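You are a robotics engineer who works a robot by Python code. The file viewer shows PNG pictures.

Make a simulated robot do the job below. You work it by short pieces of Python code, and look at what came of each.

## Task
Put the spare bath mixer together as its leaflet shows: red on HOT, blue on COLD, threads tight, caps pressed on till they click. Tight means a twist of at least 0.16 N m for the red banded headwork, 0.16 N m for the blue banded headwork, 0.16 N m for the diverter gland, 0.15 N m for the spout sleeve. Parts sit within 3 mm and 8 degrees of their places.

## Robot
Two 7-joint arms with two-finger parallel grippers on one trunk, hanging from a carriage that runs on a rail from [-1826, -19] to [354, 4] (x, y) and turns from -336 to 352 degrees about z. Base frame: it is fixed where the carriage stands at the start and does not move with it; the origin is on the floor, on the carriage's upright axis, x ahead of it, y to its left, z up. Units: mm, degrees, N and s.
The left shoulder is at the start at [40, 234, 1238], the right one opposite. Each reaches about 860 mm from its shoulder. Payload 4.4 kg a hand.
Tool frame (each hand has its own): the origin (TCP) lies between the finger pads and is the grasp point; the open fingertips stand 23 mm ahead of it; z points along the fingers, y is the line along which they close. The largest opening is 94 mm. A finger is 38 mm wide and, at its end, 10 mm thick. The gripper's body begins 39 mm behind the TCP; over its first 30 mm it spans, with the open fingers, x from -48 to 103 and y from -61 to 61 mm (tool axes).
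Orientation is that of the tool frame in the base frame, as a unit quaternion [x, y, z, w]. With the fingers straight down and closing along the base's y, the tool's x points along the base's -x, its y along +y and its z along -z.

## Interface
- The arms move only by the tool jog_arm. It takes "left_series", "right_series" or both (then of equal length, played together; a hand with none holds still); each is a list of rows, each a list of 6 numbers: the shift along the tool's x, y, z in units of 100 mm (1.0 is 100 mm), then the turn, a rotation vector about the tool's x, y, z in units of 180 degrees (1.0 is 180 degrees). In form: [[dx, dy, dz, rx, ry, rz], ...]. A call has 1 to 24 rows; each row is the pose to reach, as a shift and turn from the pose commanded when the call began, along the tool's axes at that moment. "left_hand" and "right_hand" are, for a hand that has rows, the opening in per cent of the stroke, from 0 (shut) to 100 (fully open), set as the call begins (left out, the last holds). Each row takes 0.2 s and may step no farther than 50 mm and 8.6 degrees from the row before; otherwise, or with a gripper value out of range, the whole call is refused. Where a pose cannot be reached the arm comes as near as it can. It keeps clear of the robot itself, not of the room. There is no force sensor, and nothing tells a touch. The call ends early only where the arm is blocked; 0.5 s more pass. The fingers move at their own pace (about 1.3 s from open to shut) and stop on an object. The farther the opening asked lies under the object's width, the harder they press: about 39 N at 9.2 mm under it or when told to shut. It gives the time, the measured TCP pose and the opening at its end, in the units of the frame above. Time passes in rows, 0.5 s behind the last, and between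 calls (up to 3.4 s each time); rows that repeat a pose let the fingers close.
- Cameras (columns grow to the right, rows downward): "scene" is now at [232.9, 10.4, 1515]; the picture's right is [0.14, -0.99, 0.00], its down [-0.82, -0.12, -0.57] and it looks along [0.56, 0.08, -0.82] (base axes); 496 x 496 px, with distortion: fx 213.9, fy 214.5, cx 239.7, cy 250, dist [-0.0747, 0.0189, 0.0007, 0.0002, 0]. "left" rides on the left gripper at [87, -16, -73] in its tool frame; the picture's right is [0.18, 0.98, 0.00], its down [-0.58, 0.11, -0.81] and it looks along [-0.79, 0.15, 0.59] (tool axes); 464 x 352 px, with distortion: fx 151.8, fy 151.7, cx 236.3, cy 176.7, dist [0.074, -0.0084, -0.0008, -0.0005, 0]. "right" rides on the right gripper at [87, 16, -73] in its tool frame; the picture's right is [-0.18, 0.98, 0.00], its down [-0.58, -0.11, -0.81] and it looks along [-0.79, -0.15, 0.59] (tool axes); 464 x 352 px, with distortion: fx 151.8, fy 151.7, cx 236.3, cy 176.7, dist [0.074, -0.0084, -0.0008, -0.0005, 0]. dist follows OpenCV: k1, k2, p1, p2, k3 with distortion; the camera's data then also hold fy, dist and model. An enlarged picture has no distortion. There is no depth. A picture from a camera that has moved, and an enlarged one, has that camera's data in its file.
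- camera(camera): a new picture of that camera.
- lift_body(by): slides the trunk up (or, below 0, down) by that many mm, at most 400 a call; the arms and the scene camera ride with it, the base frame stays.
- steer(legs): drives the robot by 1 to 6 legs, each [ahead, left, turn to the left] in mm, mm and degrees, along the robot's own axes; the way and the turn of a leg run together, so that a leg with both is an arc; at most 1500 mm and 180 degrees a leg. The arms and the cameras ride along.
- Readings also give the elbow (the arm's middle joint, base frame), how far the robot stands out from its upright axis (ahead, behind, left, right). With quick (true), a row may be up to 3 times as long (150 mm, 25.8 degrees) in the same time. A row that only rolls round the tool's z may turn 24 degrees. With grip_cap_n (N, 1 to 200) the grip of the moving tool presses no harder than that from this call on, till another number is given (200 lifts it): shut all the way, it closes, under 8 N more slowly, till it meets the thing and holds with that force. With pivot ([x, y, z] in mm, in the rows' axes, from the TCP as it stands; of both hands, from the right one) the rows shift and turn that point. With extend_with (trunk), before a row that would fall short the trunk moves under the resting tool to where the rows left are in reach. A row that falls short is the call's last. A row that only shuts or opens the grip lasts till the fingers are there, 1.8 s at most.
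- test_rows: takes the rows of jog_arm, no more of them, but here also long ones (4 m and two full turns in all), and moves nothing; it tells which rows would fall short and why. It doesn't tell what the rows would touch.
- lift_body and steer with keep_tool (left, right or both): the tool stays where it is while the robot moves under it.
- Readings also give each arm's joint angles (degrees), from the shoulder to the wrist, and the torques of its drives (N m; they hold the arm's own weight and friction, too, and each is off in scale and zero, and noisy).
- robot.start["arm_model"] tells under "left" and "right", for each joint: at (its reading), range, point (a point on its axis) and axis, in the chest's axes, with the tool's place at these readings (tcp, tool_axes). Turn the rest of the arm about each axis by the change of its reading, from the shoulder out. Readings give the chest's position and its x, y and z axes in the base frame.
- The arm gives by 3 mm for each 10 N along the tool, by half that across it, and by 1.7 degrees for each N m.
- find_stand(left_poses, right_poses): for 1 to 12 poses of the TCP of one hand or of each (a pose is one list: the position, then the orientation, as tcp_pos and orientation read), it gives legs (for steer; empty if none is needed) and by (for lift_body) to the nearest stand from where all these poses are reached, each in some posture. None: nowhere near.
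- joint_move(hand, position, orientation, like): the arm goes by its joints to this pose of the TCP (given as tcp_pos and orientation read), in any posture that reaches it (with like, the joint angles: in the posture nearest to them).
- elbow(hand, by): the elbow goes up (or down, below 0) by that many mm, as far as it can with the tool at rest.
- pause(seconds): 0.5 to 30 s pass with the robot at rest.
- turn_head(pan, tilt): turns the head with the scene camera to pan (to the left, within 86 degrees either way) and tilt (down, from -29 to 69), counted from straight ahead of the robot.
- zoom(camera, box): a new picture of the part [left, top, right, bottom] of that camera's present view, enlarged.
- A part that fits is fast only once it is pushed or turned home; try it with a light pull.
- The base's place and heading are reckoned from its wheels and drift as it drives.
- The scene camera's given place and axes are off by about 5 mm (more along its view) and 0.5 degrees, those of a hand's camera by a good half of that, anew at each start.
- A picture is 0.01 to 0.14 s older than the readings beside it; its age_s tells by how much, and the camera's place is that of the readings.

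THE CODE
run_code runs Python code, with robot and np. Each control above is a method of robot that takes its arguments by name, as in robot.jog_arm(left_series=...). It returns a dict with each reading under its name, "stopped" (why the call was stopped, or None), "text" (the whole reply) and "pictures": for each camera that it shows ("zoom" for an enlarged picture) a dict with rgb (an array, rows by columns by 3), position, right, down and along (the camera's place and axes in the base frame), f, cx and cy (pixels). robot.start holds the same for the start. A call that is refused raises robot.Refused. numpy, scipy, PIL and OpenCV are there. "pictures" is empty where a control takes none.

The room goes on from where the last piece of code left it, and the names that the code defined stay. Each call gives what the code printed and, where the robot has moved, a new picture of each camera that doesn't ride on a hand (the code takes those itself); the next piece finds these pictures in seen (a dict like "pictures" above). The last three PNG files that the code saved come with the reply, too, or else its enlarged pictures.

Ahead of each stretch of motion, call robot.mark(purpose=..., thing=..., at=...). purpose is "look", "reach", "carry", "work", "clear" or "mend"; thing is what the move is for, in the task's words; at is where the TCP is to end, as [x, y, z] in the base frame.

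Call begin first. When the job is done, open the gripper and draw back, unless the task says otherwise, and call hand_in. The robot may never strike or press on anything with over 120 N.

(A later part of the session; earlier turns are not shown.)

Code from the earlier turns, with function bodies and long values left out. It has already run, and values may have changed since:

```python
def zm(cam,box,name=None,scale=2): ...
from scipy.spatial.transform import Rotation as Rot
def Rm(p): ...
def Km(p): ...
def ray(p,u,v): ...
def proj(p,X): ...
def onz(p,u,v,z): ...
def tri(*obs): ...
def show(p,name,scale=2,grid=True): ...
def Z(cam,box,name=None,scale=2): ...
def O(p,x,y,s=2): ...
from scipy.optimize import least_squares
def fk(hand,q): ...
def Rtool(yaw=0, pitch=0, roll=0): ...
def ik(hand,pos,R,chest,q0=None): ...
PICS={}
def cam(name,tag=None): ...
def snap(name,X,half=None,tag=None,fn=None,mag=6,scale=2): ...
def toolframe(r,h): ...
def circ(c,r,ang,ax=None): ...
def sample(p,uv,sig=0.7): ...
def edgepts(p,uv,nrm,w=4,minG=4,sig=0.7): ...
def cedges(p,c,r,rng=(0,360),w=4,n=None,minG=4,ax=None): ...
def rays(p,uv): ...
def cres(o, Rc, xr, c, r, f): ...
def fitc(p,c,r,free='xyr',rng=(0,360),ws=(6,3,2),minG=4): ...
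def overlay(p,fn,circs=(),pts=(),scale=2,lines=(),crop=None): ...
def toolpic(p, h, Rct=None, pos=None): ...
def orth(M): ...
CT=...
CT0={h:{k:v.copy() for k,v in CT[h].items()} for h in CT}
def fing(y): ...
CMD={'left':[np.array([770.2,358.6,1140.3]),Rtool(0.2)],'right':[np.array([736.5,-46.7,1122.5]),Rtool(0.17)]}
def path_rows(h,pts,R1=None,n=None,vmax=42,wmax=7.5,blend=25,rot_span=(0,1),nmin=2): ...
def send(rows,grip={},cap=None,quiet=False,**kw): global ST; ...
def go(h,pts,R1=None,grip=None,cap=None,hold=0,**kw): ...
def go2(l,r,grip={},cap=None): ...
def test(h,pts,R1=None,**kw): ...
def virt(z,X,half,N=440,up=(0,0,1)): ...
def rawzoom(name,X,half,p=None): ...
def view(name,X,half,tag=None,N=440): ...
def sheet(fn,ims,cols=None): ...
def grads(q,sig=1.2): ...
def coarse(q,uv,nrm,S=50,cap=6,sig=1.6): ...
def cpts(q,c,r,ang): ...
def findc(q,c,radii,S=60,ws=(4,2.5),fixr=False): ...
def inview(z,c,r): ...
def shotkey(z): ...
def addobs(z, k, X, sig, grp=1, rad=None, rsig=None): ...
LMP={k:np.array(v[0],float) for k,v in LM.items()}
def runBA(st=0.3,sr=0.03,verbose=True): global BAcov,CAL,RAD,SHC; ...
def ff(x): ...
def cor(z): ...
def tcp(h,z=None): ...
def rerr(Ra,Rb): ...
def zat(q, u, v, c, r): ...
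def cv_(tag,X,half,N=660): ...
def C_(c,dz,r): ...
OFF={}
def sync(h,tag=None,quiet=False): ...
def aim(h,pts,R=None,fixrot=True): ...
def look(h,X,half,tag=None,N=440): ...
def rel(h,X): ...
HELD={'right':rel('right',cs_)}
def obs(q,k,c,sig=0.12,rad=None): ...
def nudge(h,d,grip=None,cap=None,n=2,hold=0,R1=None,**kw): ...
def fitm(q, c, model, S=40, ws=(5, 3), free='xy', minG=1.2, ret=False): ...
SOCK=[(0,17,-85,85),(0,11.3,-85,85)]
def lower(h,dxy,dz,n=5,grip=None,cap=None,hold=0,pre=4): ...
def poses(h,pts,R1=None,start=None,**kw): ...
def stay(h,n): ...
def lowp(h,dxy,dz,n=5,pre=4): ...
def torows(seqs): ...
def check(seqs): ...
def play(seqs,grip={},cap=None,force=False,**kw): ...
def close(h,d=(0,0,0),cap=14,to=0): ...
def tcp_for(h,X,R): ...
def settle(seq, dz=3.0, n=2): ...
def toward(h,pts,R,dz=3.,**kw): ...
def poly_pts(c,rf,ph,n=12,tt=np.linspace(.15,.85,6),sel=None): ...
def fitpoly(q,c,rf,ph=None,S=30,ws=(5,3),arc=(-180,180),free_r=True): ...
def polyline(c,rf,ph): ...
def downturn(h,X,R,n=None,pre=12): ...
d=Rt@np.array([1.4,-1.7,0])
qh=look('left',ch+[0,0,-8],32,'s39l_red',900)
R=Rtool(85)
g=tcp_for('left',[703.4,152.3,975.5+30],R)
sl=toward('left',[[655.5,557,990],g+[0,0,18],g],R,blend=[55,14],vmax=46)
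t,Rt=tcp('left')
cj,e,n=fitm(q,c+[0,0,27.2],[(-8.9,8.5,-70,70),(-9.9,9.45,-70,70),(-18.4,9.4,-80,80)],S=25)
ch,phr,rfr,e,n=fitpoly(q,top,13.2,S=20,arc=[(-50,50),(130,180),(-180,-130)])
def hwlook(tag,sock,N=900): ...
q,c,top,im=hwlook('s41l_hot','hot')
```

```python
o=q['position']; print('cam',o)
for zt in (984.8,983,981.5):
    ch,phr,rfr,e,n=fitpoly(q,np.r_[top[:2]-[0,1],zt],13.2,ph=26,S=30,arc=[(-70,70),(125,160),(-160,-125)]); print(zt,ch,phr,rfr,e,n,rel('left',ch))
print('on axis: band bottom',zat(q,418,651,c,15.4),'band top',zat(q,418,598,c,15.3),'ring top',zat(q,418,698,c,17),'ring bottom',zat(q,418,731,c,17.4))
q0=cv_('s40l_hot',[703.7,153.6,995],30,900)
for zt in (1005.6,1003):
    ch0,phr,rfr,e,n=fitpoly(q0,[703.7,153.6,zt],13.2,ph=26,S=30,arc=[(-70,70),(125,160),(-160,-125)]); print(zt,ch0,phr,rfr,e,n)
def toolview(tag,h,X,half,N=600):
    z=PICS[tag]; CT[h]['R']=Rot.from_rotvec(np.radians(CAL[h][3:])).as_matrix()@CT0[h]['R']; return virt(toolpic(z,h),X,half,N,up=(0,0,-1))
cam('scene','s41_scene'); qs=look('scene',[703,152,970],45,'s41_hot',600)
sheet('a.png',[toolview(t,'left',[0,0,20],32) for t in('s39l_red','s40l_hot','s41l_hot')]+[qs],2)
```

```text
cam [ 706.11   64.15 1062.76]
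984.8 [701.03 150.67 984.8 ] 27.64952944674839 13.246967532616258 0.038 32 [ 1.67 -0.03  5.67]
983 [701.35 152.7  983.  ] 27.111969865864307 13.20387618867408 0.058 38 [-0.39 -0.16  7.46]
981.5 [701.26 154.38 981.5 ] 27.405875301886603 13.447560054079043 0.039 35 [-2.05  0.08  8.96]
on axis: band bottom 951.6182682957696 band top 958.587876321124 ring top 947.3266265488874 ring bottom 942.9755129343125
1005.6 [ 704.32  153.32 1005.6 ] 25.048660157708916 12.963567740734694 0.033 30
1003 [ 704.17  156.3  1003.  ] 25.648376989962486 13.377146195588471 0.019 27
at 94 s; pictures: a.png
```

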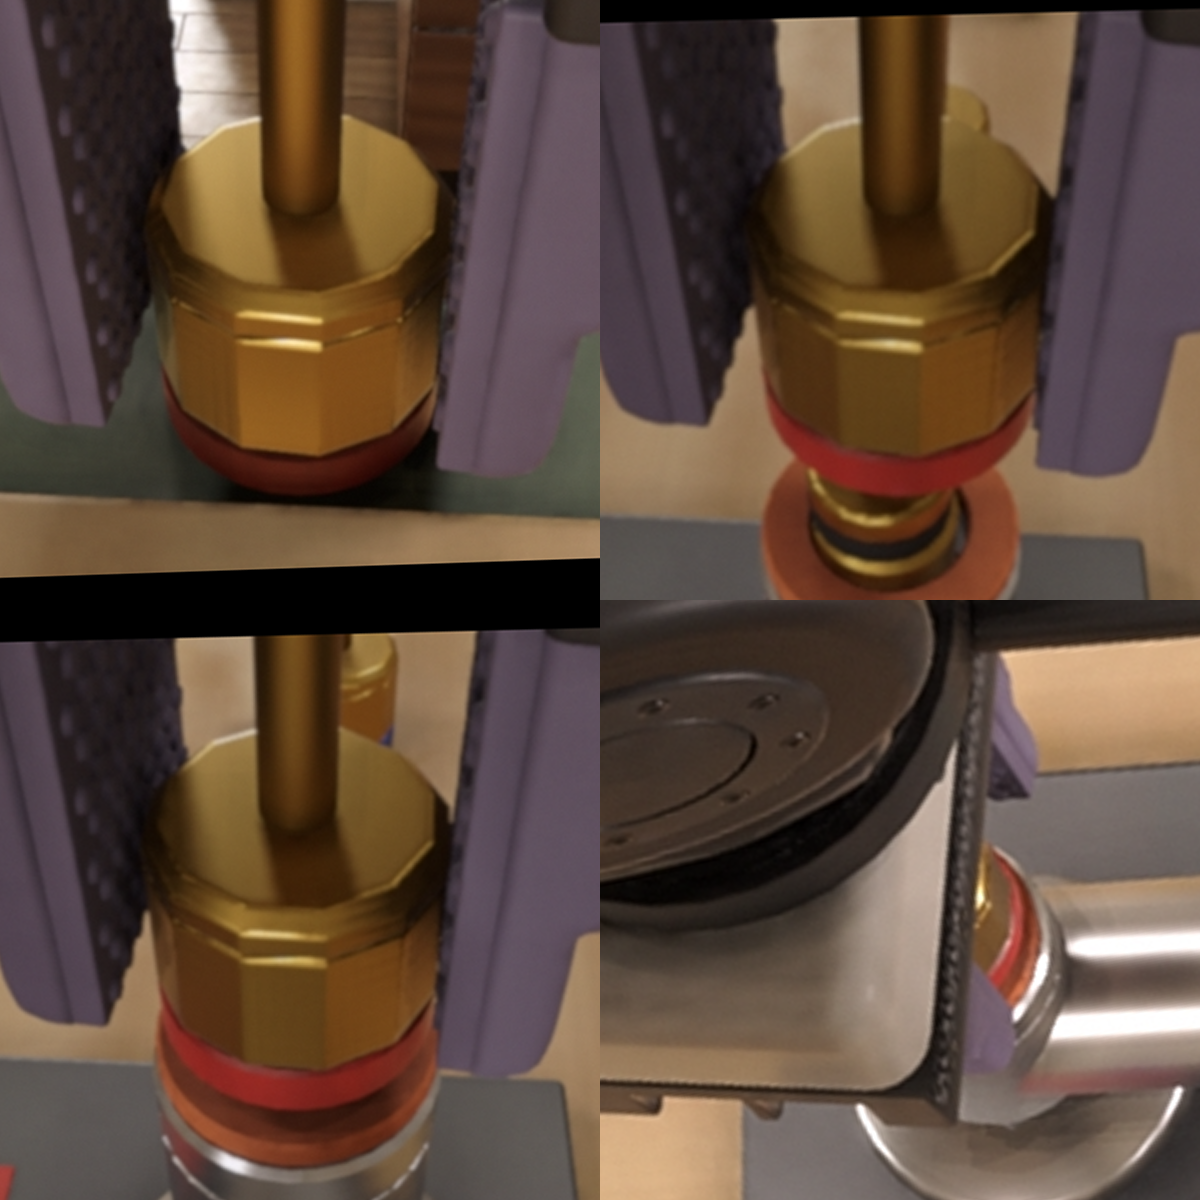

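```python
q7=cv_('s7l_hot',[703.5,151,940],26,900); c7,e,n=fitm(q7,LMP['hot'],SOCK,S=40); print(c7,e,n,fitm(q7,c7,SOCK,S=0,free='xyz'))
def fitzr(q,c,dz,r,a0=-80,a1=80,w=6):
    o=np.array(q['position']); Rc=Rm(q); A=np.degrees(np.arctan2(o[1]-c[1],o[0]-c[0])); x=np.array([dz,r],float)
    for w in (w,3):
        uv,n=cpts(q,c+[0,0,x[0]],x[1],A+np.arange(a0,a1,2.)); xr=rays(q,edgepts(q,uv,n,w,1.2,sig=1.5))
        s=least_squares(lambda x:cres(o,Rc,xr,c+[0,0,x[0]],x[1],q['f']),x,loss='cauchy'); x=s.x
    return x.round(2),round(float(np.median(np.abs(s.fun))),2)
print('chamfer',fitzr(q7,c7,-1,18),'groove',fitzr(q7,c7,-9.5,18))
q9=cv_('s9r_mid',[704.5,77,940],26,900); c9,e,n=fitm(q9,LMP['mid'],SOCK,S=40); print(c9,e,n); print('chamfer',fitzr(q9,c9,-1,18),'groove',fitzr(q9,c9,-9.5,18))
qs=look('scene',[703,146,950],24,'s41_hot',900)
cs0=LMP['hot']
sheet('a.png',[overlay(q7,None,[C_(c7,-1,18),C_(c7,-9.5,18),C_(c7,0,17)],scale=1),overlay(qs,None,[C_(cs0,-1,18),C_(cs0,2.5,17.5),C_(cs0,10.5,15.5)],scale=1)])
```

```text
[703.12 152.   941.73] 0.63 104 (array([702.54, 151.84, 942.72]), 0.64, 111)
chamfer (array([-1.19, 18.07]), 0.94) groove (array([-8.96, 18.22]), 0.74)
[704.39  77.38 941.72] 1.05 108
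chamfer (array([-1.28, 17.94]), 0.6) groove (array([-9.7 , 17.86]), 0.98)
at 94 s; pictures: a.png
```

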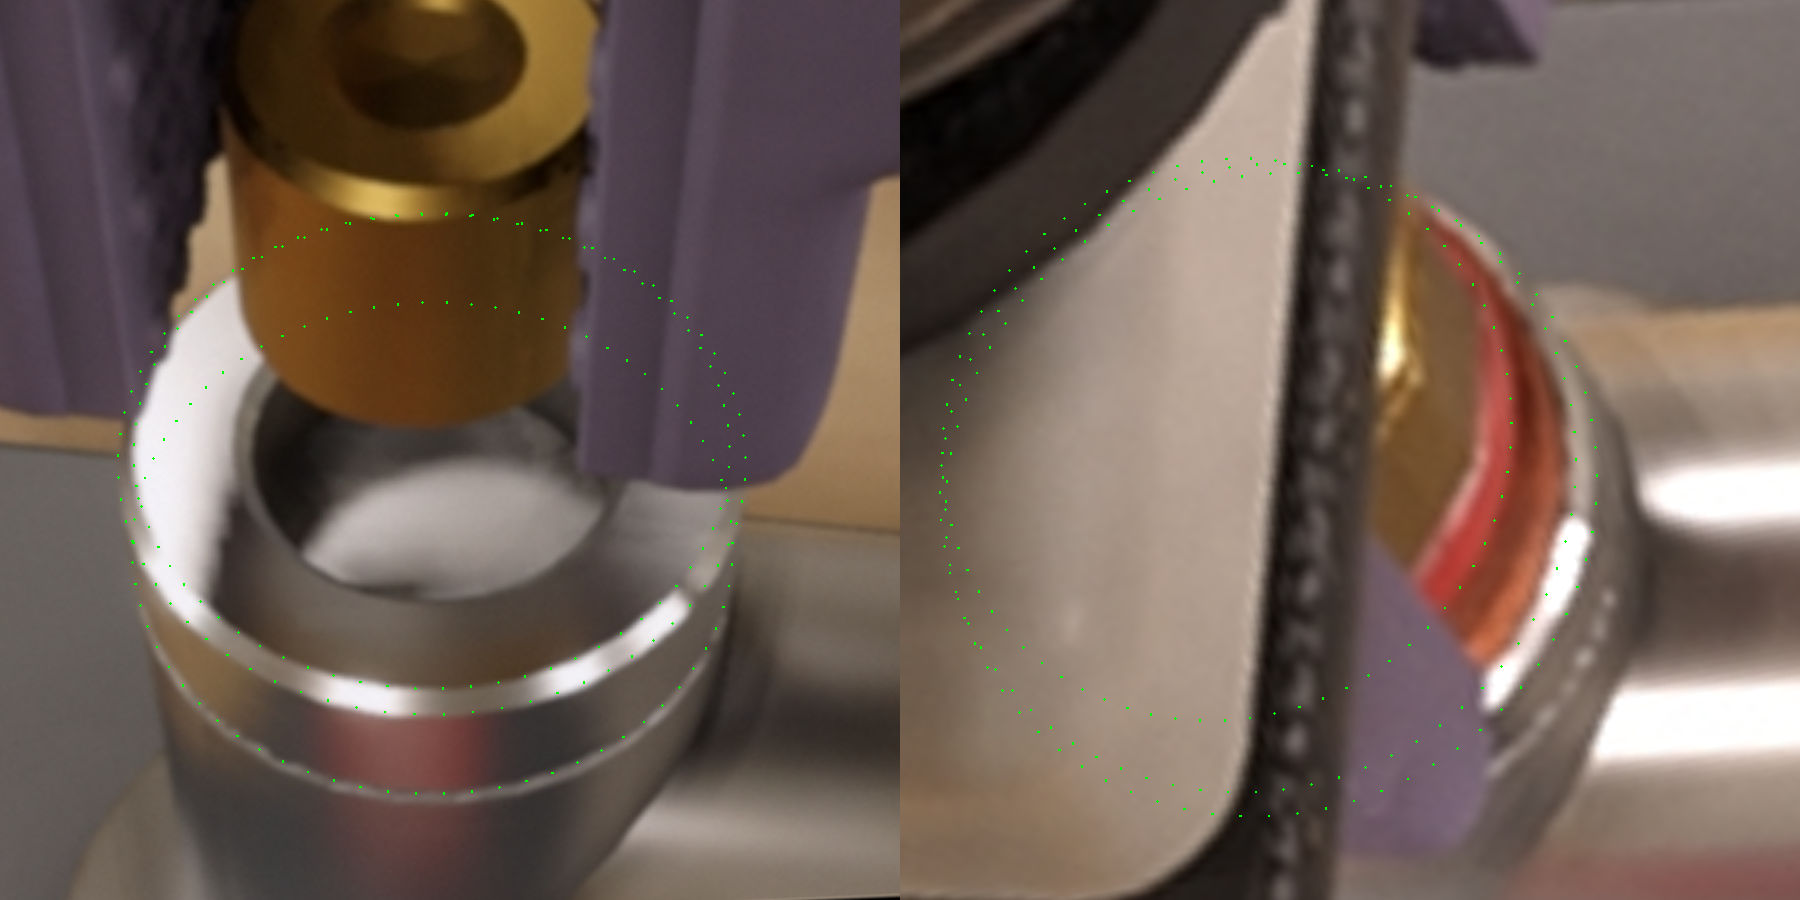

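```python
HELD['left']=np.array([-1.2,0.1,8.4])
SIDE=[(-1.2,18,-55,55),(-9.6,18,-80,80)]
def hwlook(tag,sock,h='left',N=900,rb=15.4):
    sync(h); t,Rt=tcp(h); top=t+Rt@HELD[h]
    q=look(h,LMP[sock]+[0,0,18],36,tag,N)
    c,e,n=fitm(q,LMP[sock],SIDE,S=35); print(sock,c,e,n,'rel',rel(h,c),'top',top,'diff',c[:2]-top[:2],'bottom z',round(top[2]-30,2))
    return q,c,top,overlay(q,None,[C_(top,-30,rb),C_(top,0,13.4),C_(c,-9.6,18),C_(c,-1.2,18)],scale=1)
robot.mark(purpose='carry',thing='red banded headwork onto its thread',at=[702.5,153,984.5])
play({'left':poses('left',[CMD['left'][0]+[0,-0.6,-5.5]],n=3)})
q,c,top,im=hwlook('s42l_hot','hot'); sheet('a.png',[im,toolview('s42l_hot','left',[0,0,20],32,900)])
```

```text
left t 95.1 cmd [702.2 151.  984.4] read-cmd [0.4 1.9 4.1] rot [0.02 0.02 0.06] grip 31.6 
    q [52.1, 39.7, -72.9, 118.2, 60.9, -95.5, 157.4] tq [17.11, 3.55, 2.63, 3.95, -0.13, 0.32, -0.1]
left true [702.65 152.46 989.  ] off [0.46 1.47 4.6 ] rot [-0.06 -0.01 -0.05] tilt [-0.21  0.04 84.95]
hot [702.57 153.58 941.73] 1.07 103 rel [-1.24  0.27 47.27] top [702.67 153.64 980.6 ] diff [-0.1  -0.06] bottom z 950.6
at 95 s; pictures: scene, a.png
```

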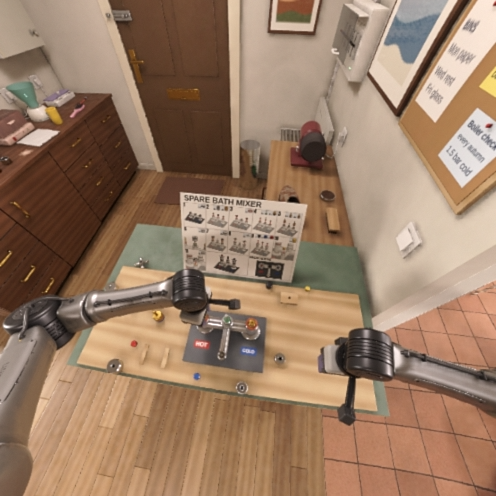

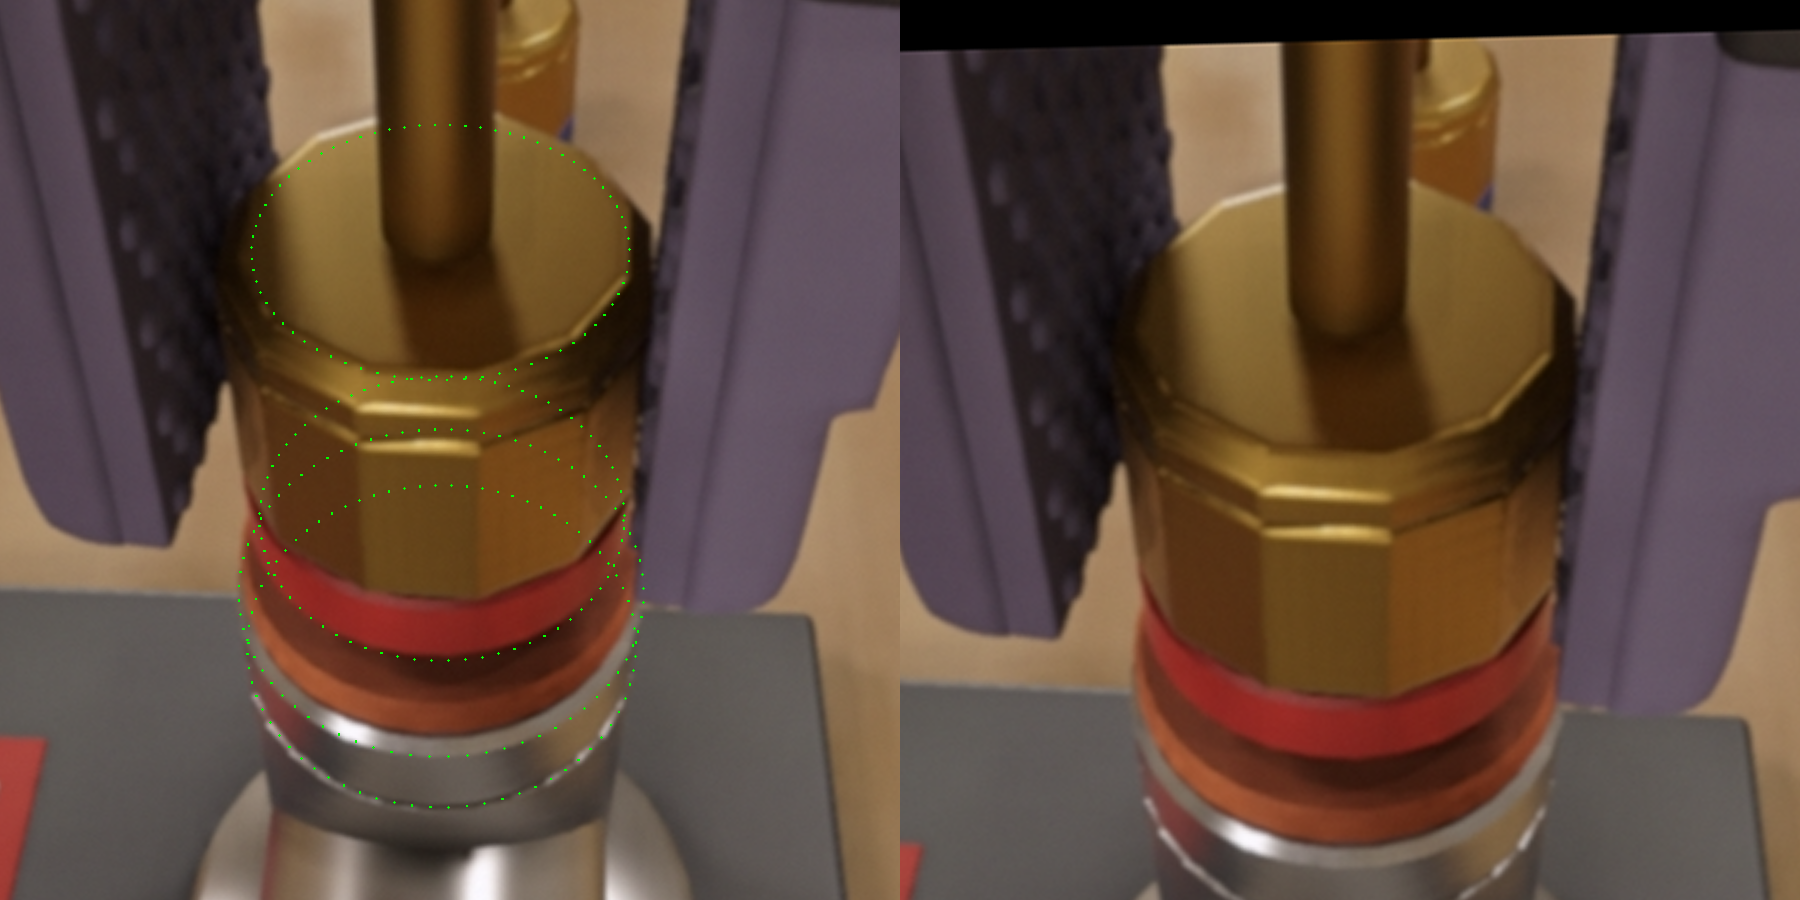

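```python
def screw(h,deg,dz,piv=None,step=8.4,dxy=(0,0),n=None,dz0=0):
    p0,R0=CMD[h]; piv=np.r_[HELD[h][:2],0] if piv is None else np.r_[piv[:2],0]; c=p0+R0@piv
    n=n or max(2,int(np.ceil(abs(deg)/step))); seq=[]
    for k in range(1,n+1):
        u=k/n; R=Rot.from_euler('z',-deg*u,degrees=True).as_matrix()@R0
        seq.append((c-R@piv+[dxy[0]*min(1,3*u),dxy[1]*min(1,3*u),dz*u+dz0*min(1,4*u)],R))
    return seq
robot.mark(purpose='work',thing='red banded headwork',at=[702.5,153,986])
play({'left':screw('left',120,0,dz0=1.5)})
q,c,top,im=hwlook('s43l_hot','hot'); sheet('a.png',[im,toolview('s43l_hot','left',[0,0,20],32,900)])
```

```text
left t 98.5 cmd [701.2 152.8 985.9] read-cmd [ 1.4 -0.   1.5] rot [-0.18 -0.07  0.34] grip 31.2 
    q [65.9, 41.4, -90.0, 118.0, 66.5, -84.4, 42.9] tq [20.18, 4.61, 3.38, 4.15, 0.17, -0.9, -0.08]
left true [701.83 151.95 987.55] off [ 0.68 -0.85  1.65] rot [-0.12 -0.05  0.22] tilt [ -0.18   0.03 -34.78]
hot [703.12 151.81 941.73] 0.6 101 rel [-1.12  0.77 45.83] top [702.87 151.32 979.15] diff [0.26 0.49] bottom z 949.15
at 98 s; pictures: scene, a.png
```

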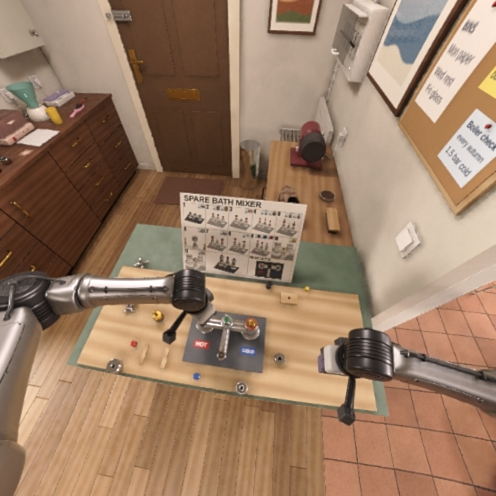

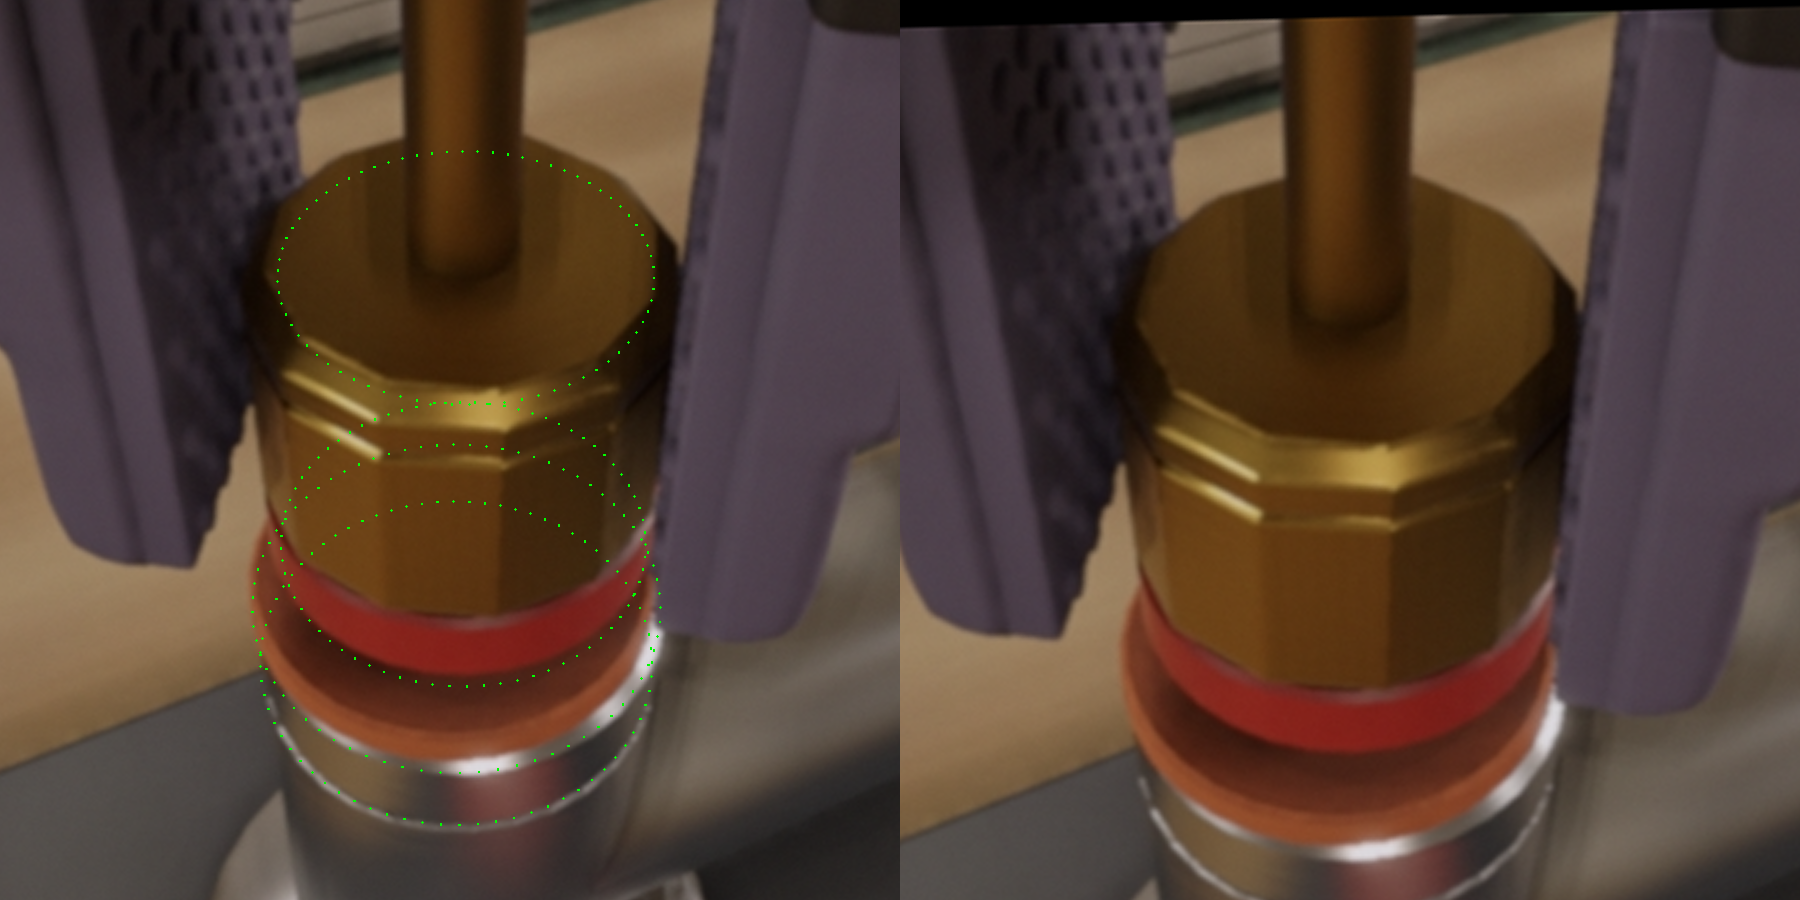

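```python
def bandz(q,c,r=15.4,z0=951):
    best=None
    for z in np.arange(z0-7,z0+3.1,.25):
        A=np.degrees(np.arctan2(q['position'][1]-c[1],q['position'][0]-c[0])); ang=A+np.arange(-40,41,4.)
        up=sample(q,proj(q,circ([c[0],c[1],z+.6],r,ang)),1.0); dn=sample(q,proj(q,circ([c[0],c[1],z-.6],r,ang)),1.0)
        f=lambda v:(v[:,1]/(v[:,0]+5)-v[:,2]/(v[:,0]+5)*0) if BANDC=='red' else -(v[:,2]-v[:,0])/(v.sum(1)+5)
        s=np.median(f(dn)-f(up))
        if best is None or s>best[0]: best=(s,z)
    return best[1]
BANDC='red'
for tg in('s41l_hot','s42l_hot','s43l_hot'):
    qq=cv_(tg,LMP['hot']+[0,0,18],36,900); cc,e,n=fitm(qq,LMP['hot'],SIDE,S=45); print(tg,cc,bandz(qq,cc))
play({'left':screw('left',195,-2.0,piv=[-0.6,0.2],dxy=(0.3,-1.0))})
q,c,top,im=hwlook('s44l_hot','hot'); print('band',bandz(q,c)); sheet('a.png',[im,toolview('s44l_hot','left',[0,0,20],32,900)])
```

```text
s41l_hot [700.58 153.82 941.73] 950.75
s42l_hot [702.57 153.58 941.73] 950.75
s43l_hot [703.12 151.81 941.73] 950.25
TEST: left hand would fall short: row 23, 24 (row 23: joint 6, 7 at its end (1 is at the shoulder); short by 1.0 mm and 21.0 degrees; another posture of the arm reaches the last pose; with extend_with the robot looks for a place from which the rows are in reach)
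Traceback (most recent call last):
  File "code73", line 14, in <module>
    play({'left':screw('left',195,-2.0,piv=[-0.6,0.2],dxy=(0.3,-1.0))})
    ~~~~^^^^^^^^^^^^^^^^^^^^^^^^^^^^^^^^^^^^^^^^^^^^^^^^^^^^^^^^^^^^^^^
  File "code33", line 16, in play
    if not force: raise RuntimeError('not in reach')
                  ^^^^^^^^^^^^^^^^^^^^^^^^^^^^^^^^^^
RuntimeError: not in reach
at 98 s; pictures: scene
```

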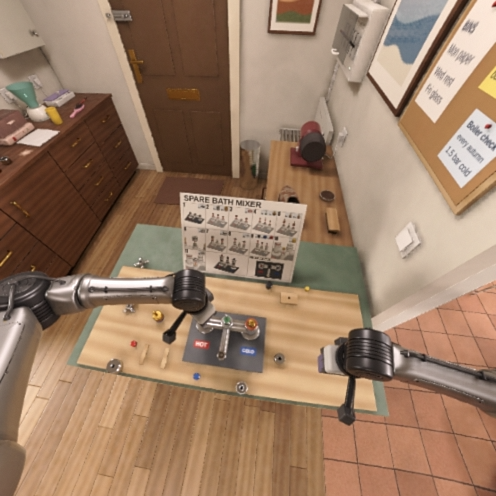

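```python
play({'left':screw('left',170,-1.8,piv=[-0.6,0.2],dxy=(0.3,-1.0))})
q,c,top,im=hwlook('s44l_hot','hot'); print('band',bandz(q,c)); sheet('a.png',[im,toolview('s44l_hot','left',[0,0,20],32,900)])
```

```text
left t 103.0 cmd [702.7 151.5 984.1] read-cmd [-0.7  1.3  2.3] rot [-0.28  0.18  0.29] grip 31.2 
    q [81.7, 39.1, -109.5, 117.8, 72.2, -71.4, -122.2] tq [21.15, 1.72, 3.36, 2.1, -0.26, -0.02, -0.13]
left true [702.65 152.39 987.57] off [-0.04  0.84  3.47] rot [-0.23  0.17  0.38] tilt [  0.01   0.24 155.38]
hot [700.34 152.6  941.73] 0.49 97 rel [-2.21  0.63 45.84] top [701.51 152.77 979.17] diff [-1.17 -0.17] bottom z 949.17
band 949.25
at 103 s; pictures: scene, a.png
```

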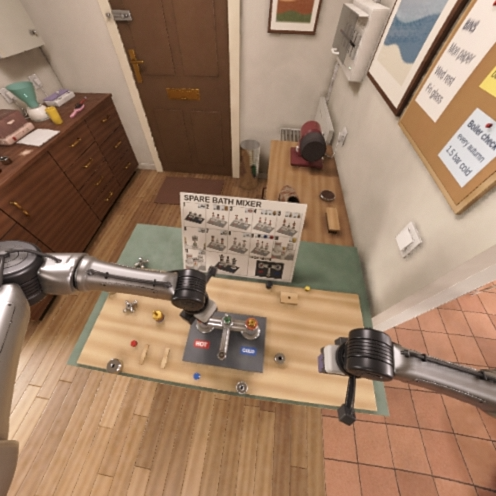

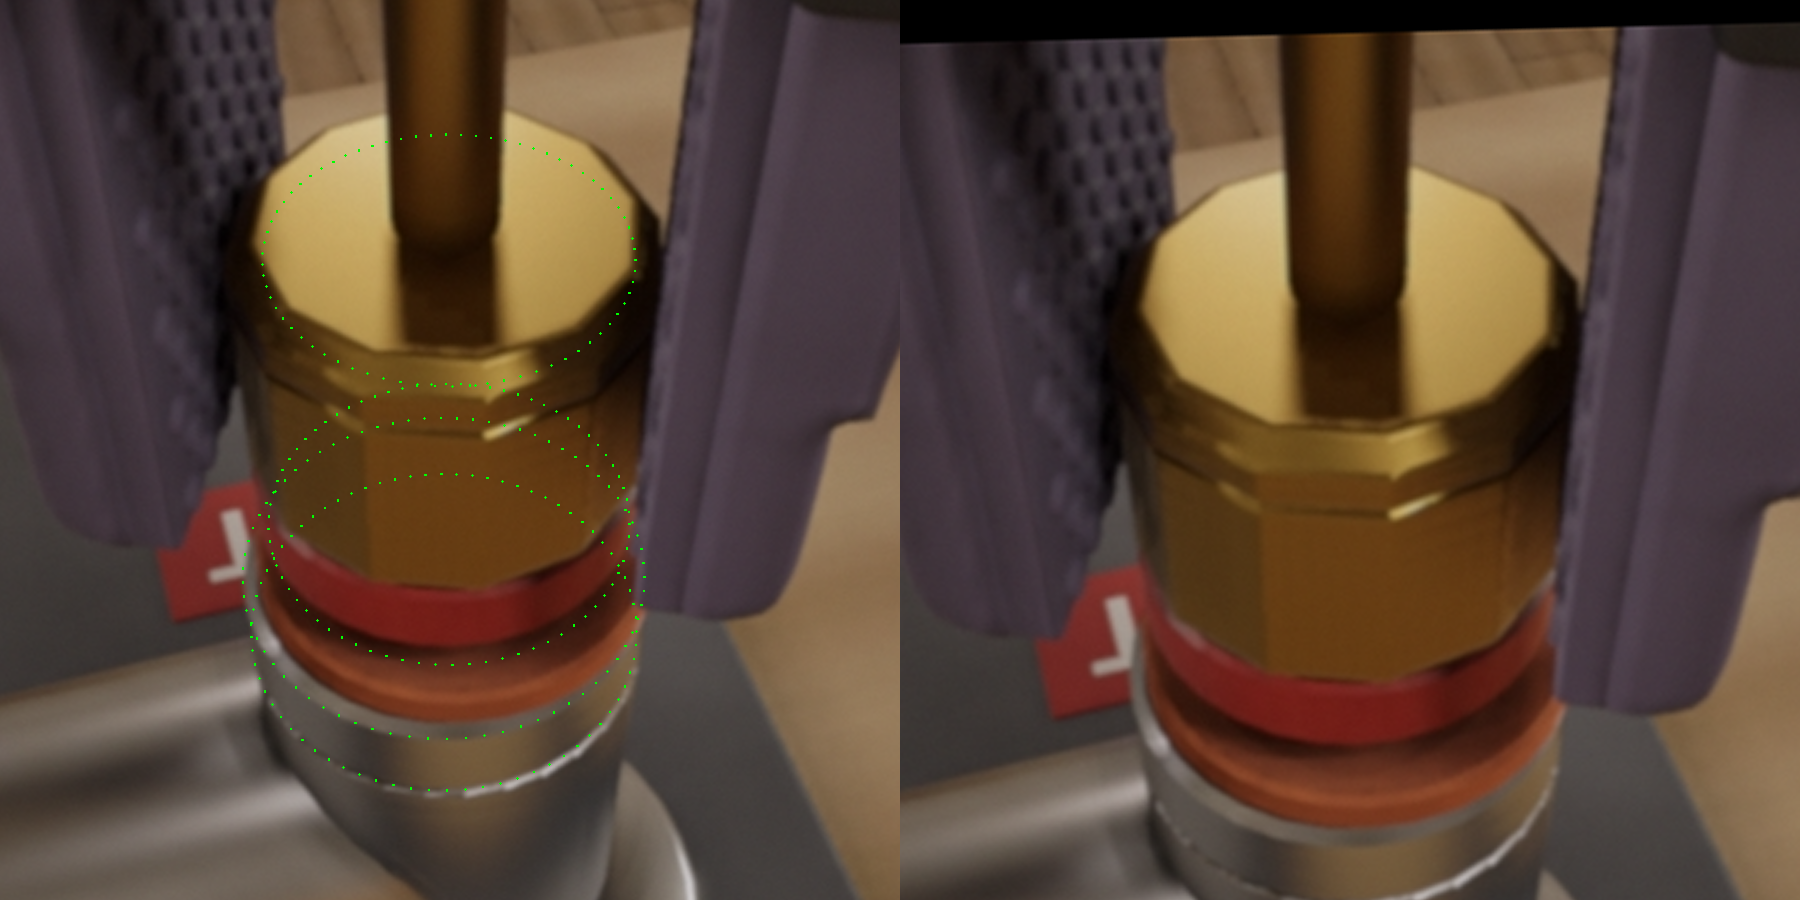

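```python
s1=screw('left',40,0.0,piv=[-1.4,0.3]); p,R=s1[-1]
play({'left':s1+[(p+[0,0,3],R),(p+[0,0,5.5],R)]})
q,c,top,im=hwlook('s45l_hot','hot'); print('band',bandz(q,c)); sheet('a.png',[im,toolview('s45l_hot','left',[0,0,20],32,900)])
```

```text
left t 104.5 cmd [702.2 150.7 989.6] read-cmd [-0.4  1.9 -3.4] rot [-0.06  0.2   0.16] grip 31.2 
    q [84.5, 38.4, -113.0, 117.8, 73.1, -68.9, -161.4] tq [27.2, 1.63, 6.14, 5.03, 0.33, -0.74, -0.16]
left true [702.3  152.66 987.12] off [ 0.15  1.93 -2.48] rot [-0.12  0.3   0.32] tilt [  0.07   0.26 115.32]
hot [700.72 154.14 941.73] 0.83 102 rel [-2.07  0.63 45.4 ] top [701.67 153.68 978.72] diff [-0.96  0.46] bottom z 948.72
band 949.25
at 105 s; pictures: scene, a.png
```

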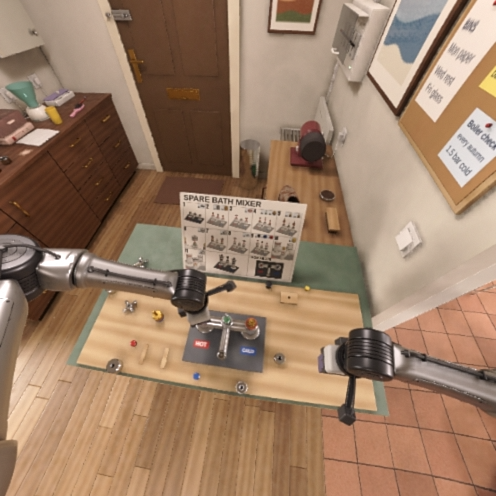

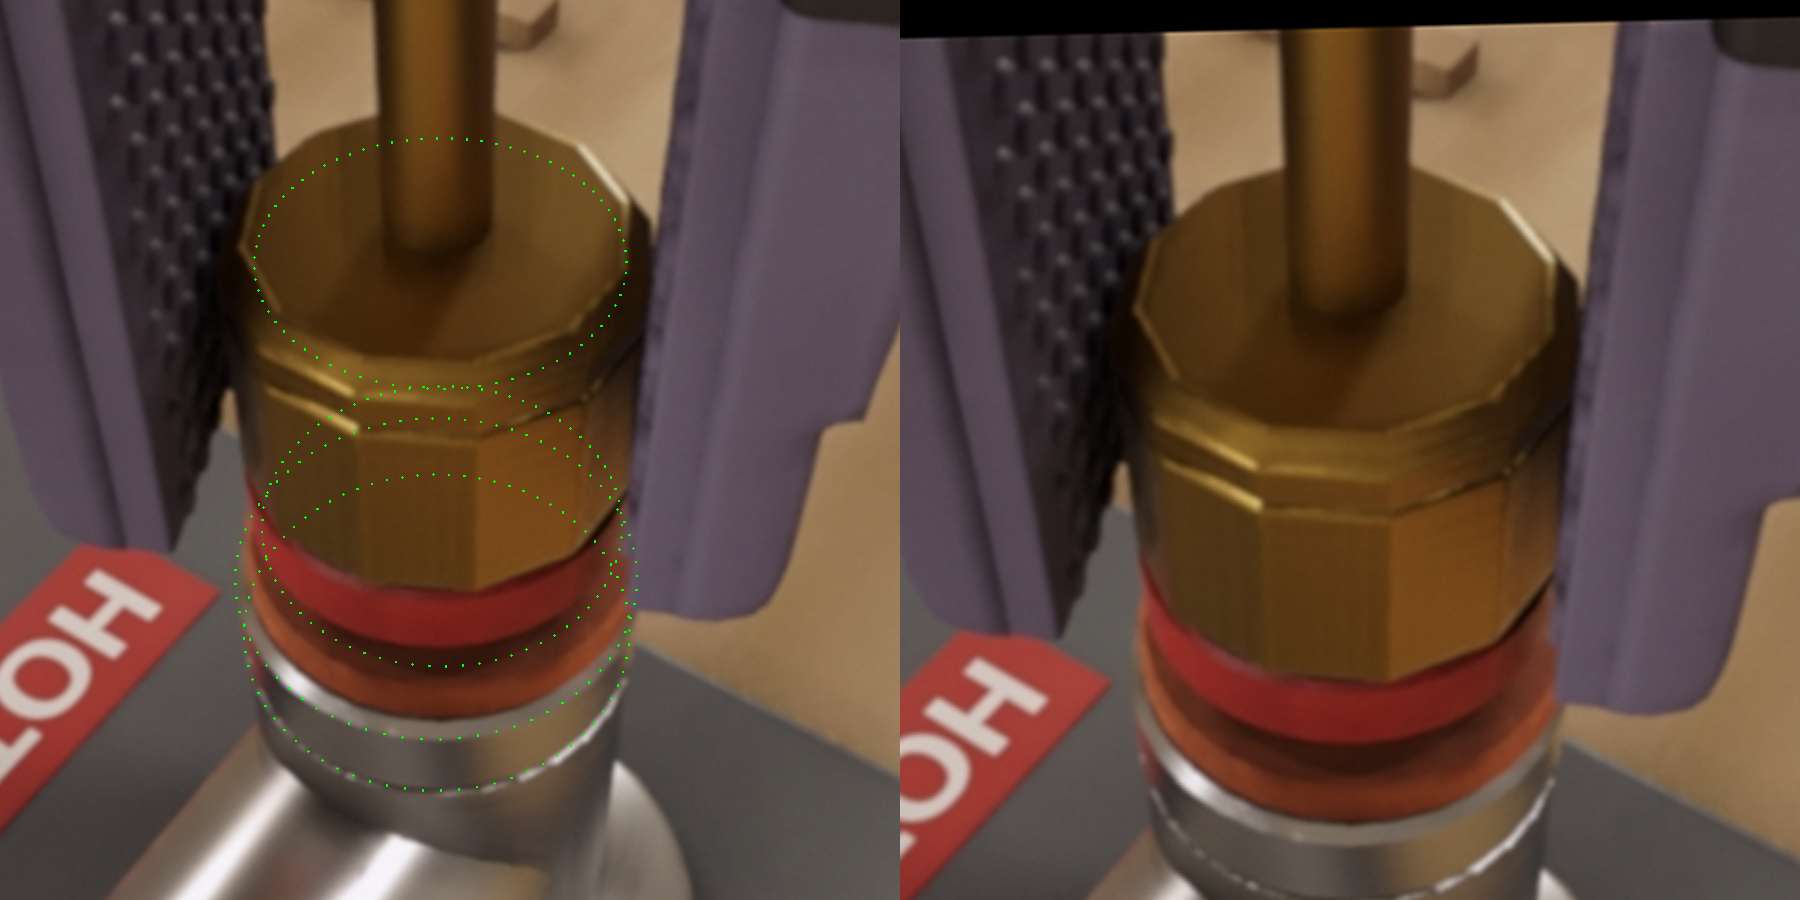

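```python
for tg in('s41l_hot','s42l_hot','s43l_hot','s44l_hot','s45l_hot','s35l_hot','s36l_hot'):
    qq=cv_(tg,LMP['hot']+[0,0,12],36,900); cc,e,n=fitm(qq,LMP['hot'],SIDE,S=45); c3=fitm(qq,cc,SIDE,S=0,free='xyz'); print(tg,cc,e,c3); obs(qq,'hot',cc,0.2)
CALold={k:v.copy() for k,v in CAL.items()}; LMPold={k:v.copy() for k,v in LMP.items()}
runBA(0.7,0.05)
def rollrows(deg,step=22.,ease=True):
    n=max(2,int(np.ceil(abs(deg)/step))+(1 if ease else 0)); k=np.arange(1,n+1); w=np.minimum(1,np.minimum(k,n+1-k)/2.) if ease else np.ones(n)
    return [[0,0,0,0,0,float(deg/180*u)] for u in np.cumsum(w)/w.sum()]
print(robot.test_rows(left_series=rollrows(-330))['text'])
```

```text
s41l_hot [700.68 153.77 941.73] 0.7 (array([700.69, 154.68, 940.08]), 0.6, 103)
s42l_hot [702.47 153.55 941.73] 0.78 (array([702.34, 153.92, 941.08]), 0.53, 98)
s43l_hot [703.13 151.82 941.73] 0.5 (array([704.69, 150.83, 938.39]), 0.55, 110)
s44l_hot [700.35 152.59 941.73] 0.58 (array([700.16, 152.65, 941.36]), 0.59, 104)
s45l_hot [700.71 154.14 941.73] 0.75 (array([700.17, 155.11, 939.76]), 0.64, 111)
s35l_hot [703.15 152.65 941.73] 0.36 (array([702.95, 152.61, 942.14]), 0.35, 75)
s36l_hot [703.47 151.6  941.73] 0.88 (array([704.68, 151.84, 939.76]), 0.55, 127)
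cost 69.8 obs 132 rms 0.48 G [-0.49 -0.16  0.02] shot rms [0.38 0.42 0.28 0.01 0.01 0.01]
scene [-1.96 -0.48  0.8   0.1  -0.33  0.08] +- [1.42 1.49 1.65 0.1  0.12 0.08]
left [ 2.97 -0.74 -0.95  0.17  0.19  0.23] +- [0.35 1.39 1.11 0.09 0.1  0.08]
right [-3.51 -2.04 -2.72 -0.   -0.32  0.06] +- [0.59 1.43 1.19 0.13 0.11 0.09]
  cold [703.44   2.29 941.82] +- [0.36 0.33 1.72]
  h1 [719.61 431.52 879.71] +- [0.61 0.53 1.84]
  hot [701.89 152.26 941.82] +- [0.28 0.26 1.72]
  mid [702.86  76.92 941.82] +- [0.42 0.36 1.72]
  ring1 [670.14 237.91 863.49] +- [0.37 0.31 1.75]
  ring2 [823.9  160.43 863.49] +- [0.43 0.37 1.75]
  seatA [634.62 299.6  877.83] +- [0.44 0.36 1.74]
  seatA2 [653.19 324.32 877.83] +- [0.77 0.57 1.74]
  seatB [532.76 191.63 877.82] +- [0.41 0.36 1.74]
  sleeve [630.26 -96.38 881.71] +- [0.69 0.51 1.98]
  spring [ 609.4  -325.29  879.28] +- [0.86 0.7  1.97]
{'ring': np.float64(13.972927464943963), 'seat': np.float64(6.936151225923578), 'sock': np.float64(14.135275411569367)}
every row is in reach
at 105 s; pictures: scene
```

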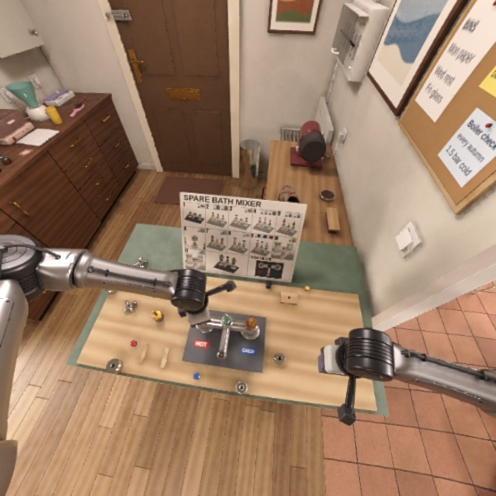

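```python
CT['left']['pos']=np.array([89.0,-13.55,-72.0]); CT['right']['pos']=np.array([90.4,16.0,-73.6])
def rewind(h,deg,shift=(0,0,0),opening=42,wait=2,step=23.):
    s=[float(x)/100 for x in shift]; rows=[s+[0,0,0]]*wait+[s+r[3:] for r in rollrows(-deg,step)]
    tx=robot.test_rows(**{h+'_series':rows})['text']; assert tx=='every row is in reach',tx
    return send({h:rows},{h:opening})
robot.mark(purpose='work',thing='red banded headwork (fresh grip for the next turn)',at=[702,152.3,986])
rewind('left',330,(-0.6,0.1,2.8))
sync('left'); q=look('left',LMP['hot']+[0,0,18],36,'s46l_hot',900); c,e,n=fitm(q,LMP['hot'],SIDE,S=35); print(c,rel('left',c),'band',bandz(q,c))
ch,phr,rfr,e,n=fitpoly(q,np.r_[c[:2],980],13.3,S=30); print(ch,phr,rfr,e,n)
sheet('a.png',[overlay(q,None,[C_(c,-9.6,18),C_(c,7.5,15.4)],lines=[polyline(ch,rfr,phr)],scale=1)])
```

```text
left t 108.6 cmd [701.8 151.2 986.8] read-cmd [ 0.1  2.  -0.3] rot [-0.04  0.22  0.22] grip 42.2 
    q [52.7, 39.9, -73.8, 118.0, 61.2, -94.9, 157.9] tq [21.11, 2.97, 5.2, 6.12, -0.05, 0.25, -0.12]
left true [702.6  153.91 986.79] off [ 0.79  2.68 -0.01] rot [0.04 0.25 0.37] tilt [ 0.09  0.09 85.37]
[702.92 152.84 941.82] [ 1.03 -0.49 44.96] band 949.5
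[703.33 153.6  980.  ] 28.554098400302887 13.428890811902614 0.059 44
at 109 s; pictures: scene, a.png
```

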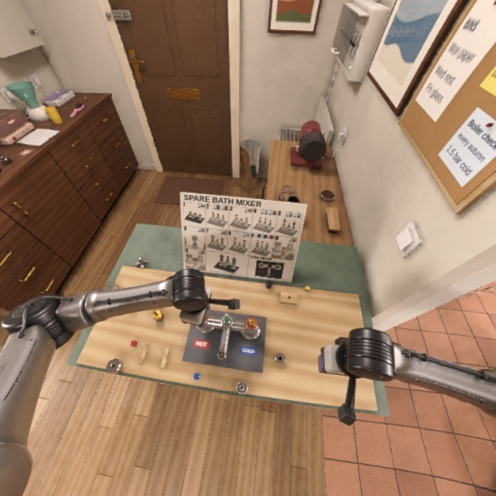

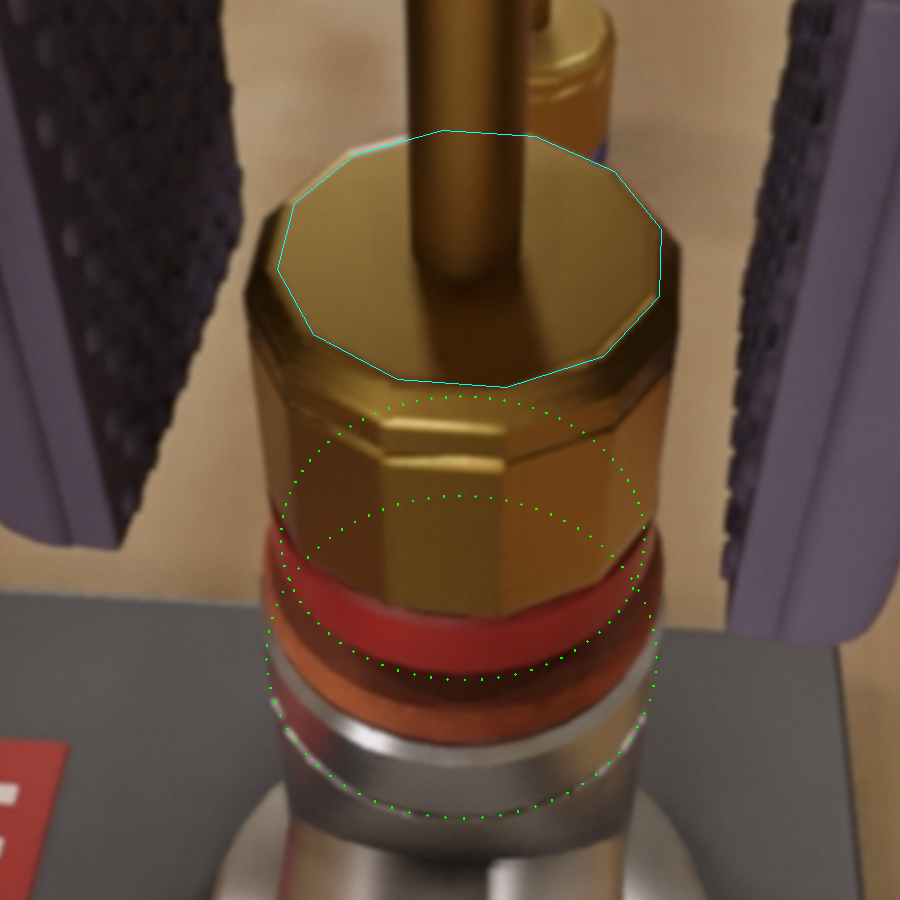

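```python
print(robot.camera(camera='left').keys())
def yawed(R,deg): return Rot.from_euler('z',deg,degrees=True).as_matrix()@R
def regrip(h,dtool=(0,0,0),dyaw=0,cap=14,n=5):
    p,R=CMD[h]; return play({h:[(p+R@np.array(dtool,float),yawed(R,dyaw))]*n},grip={h:0},cap=cap)
def turn(h,deg,dz=0,step=14.):
    rows=rollrows(deg,step); rows=[[0,0,float(-dz/100)]+r[3:] for r in rows] if dz else rows
    if dz: rows=[[0,0,float(-dz/100),0,0,0]]+rows
    tx=robot.test_rows(**{h+'_series':rows})['text']; assert tx=='every row is in reach',tx
    r=send({h:rows},quiet=True); t,Rr=toolframe(r,h)
    print('turn',deg,'j7',r[h+'_joint angles'][6],'tq',r[h+'_joint torques'],'grip',r[h+'_grip_width'],'dev',(t-CMD[h][0]).round(1),'lag',rerr(Rr,CMD[h][1])[2].round(2))
    return r[h+'_joint torques'][6]
robot.mark(purpose='work',thing='red banded headwork',at=[702,152.3,985])
regrip('left',(0.5,-0.4,0),2.5)
for k in range(3):
    tq=turn('left',109,dz=-1.2 if k==0 else 0)
    if tq<-0.3: break
sync('left'); q=look('left',LMP['hot']+[0,0,18],36,'s47l_hot',900); c,e,n=fitm(q,LMP['hot'],SIDE,S=35); print(c,rel('left',c),'band',bandz(q,c,z0=949))
sheet('a.png',[overlay(q,None,[C_(c,-9.6,18)],scale=1)])
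```

```text
dict_keys(['stopped', 'text', 'taken', 'pictures'])
left t 110.0 cmd [702.2 150.7 986.8] read-cmd [ 0.2  1.8 -0.1] rot [ 0.03  0.3  -0.09] grip 31.5 
    q [52.4, 39.6, -73.4, 117.8, 61.0, -95.2, 160.0] tq [21.76, 3.28, 4.88, 5.87, 0.02, 0.1, -0.13]
turn 109 j7 55.4 tq [21.37, 3.48, 4.4, 4.77, -0.02, 0.31, -0.13] grip 31.2 dev [0.  2.  0.7] lag -0.29
turn 109 j7 -49.7 tq [23.04, 0.77, 4.79, 4.21, 0.04, 0.09, -0.08] grip 31.2 dev [0.  1.5 0.4] lag 0.3
turn 109 j7 -155.7 tq [23.43, -0.23, 4.74, 5.12, 0.26, 0.15, -0.18] grip 31.2 dev [-0.1  1.3 -0.1] lag -0.09
left true [702.72 151.69 984.26] off [ 0.55  1.   -1.34] rot [-0.    0.18  0.11] tilt [  0.02   0.06 120.61]
[703.18 151.37 941.82] [ 0.5  -0.26 42.44] band 948.0
at 117 s; pictures: scene, a.png
```

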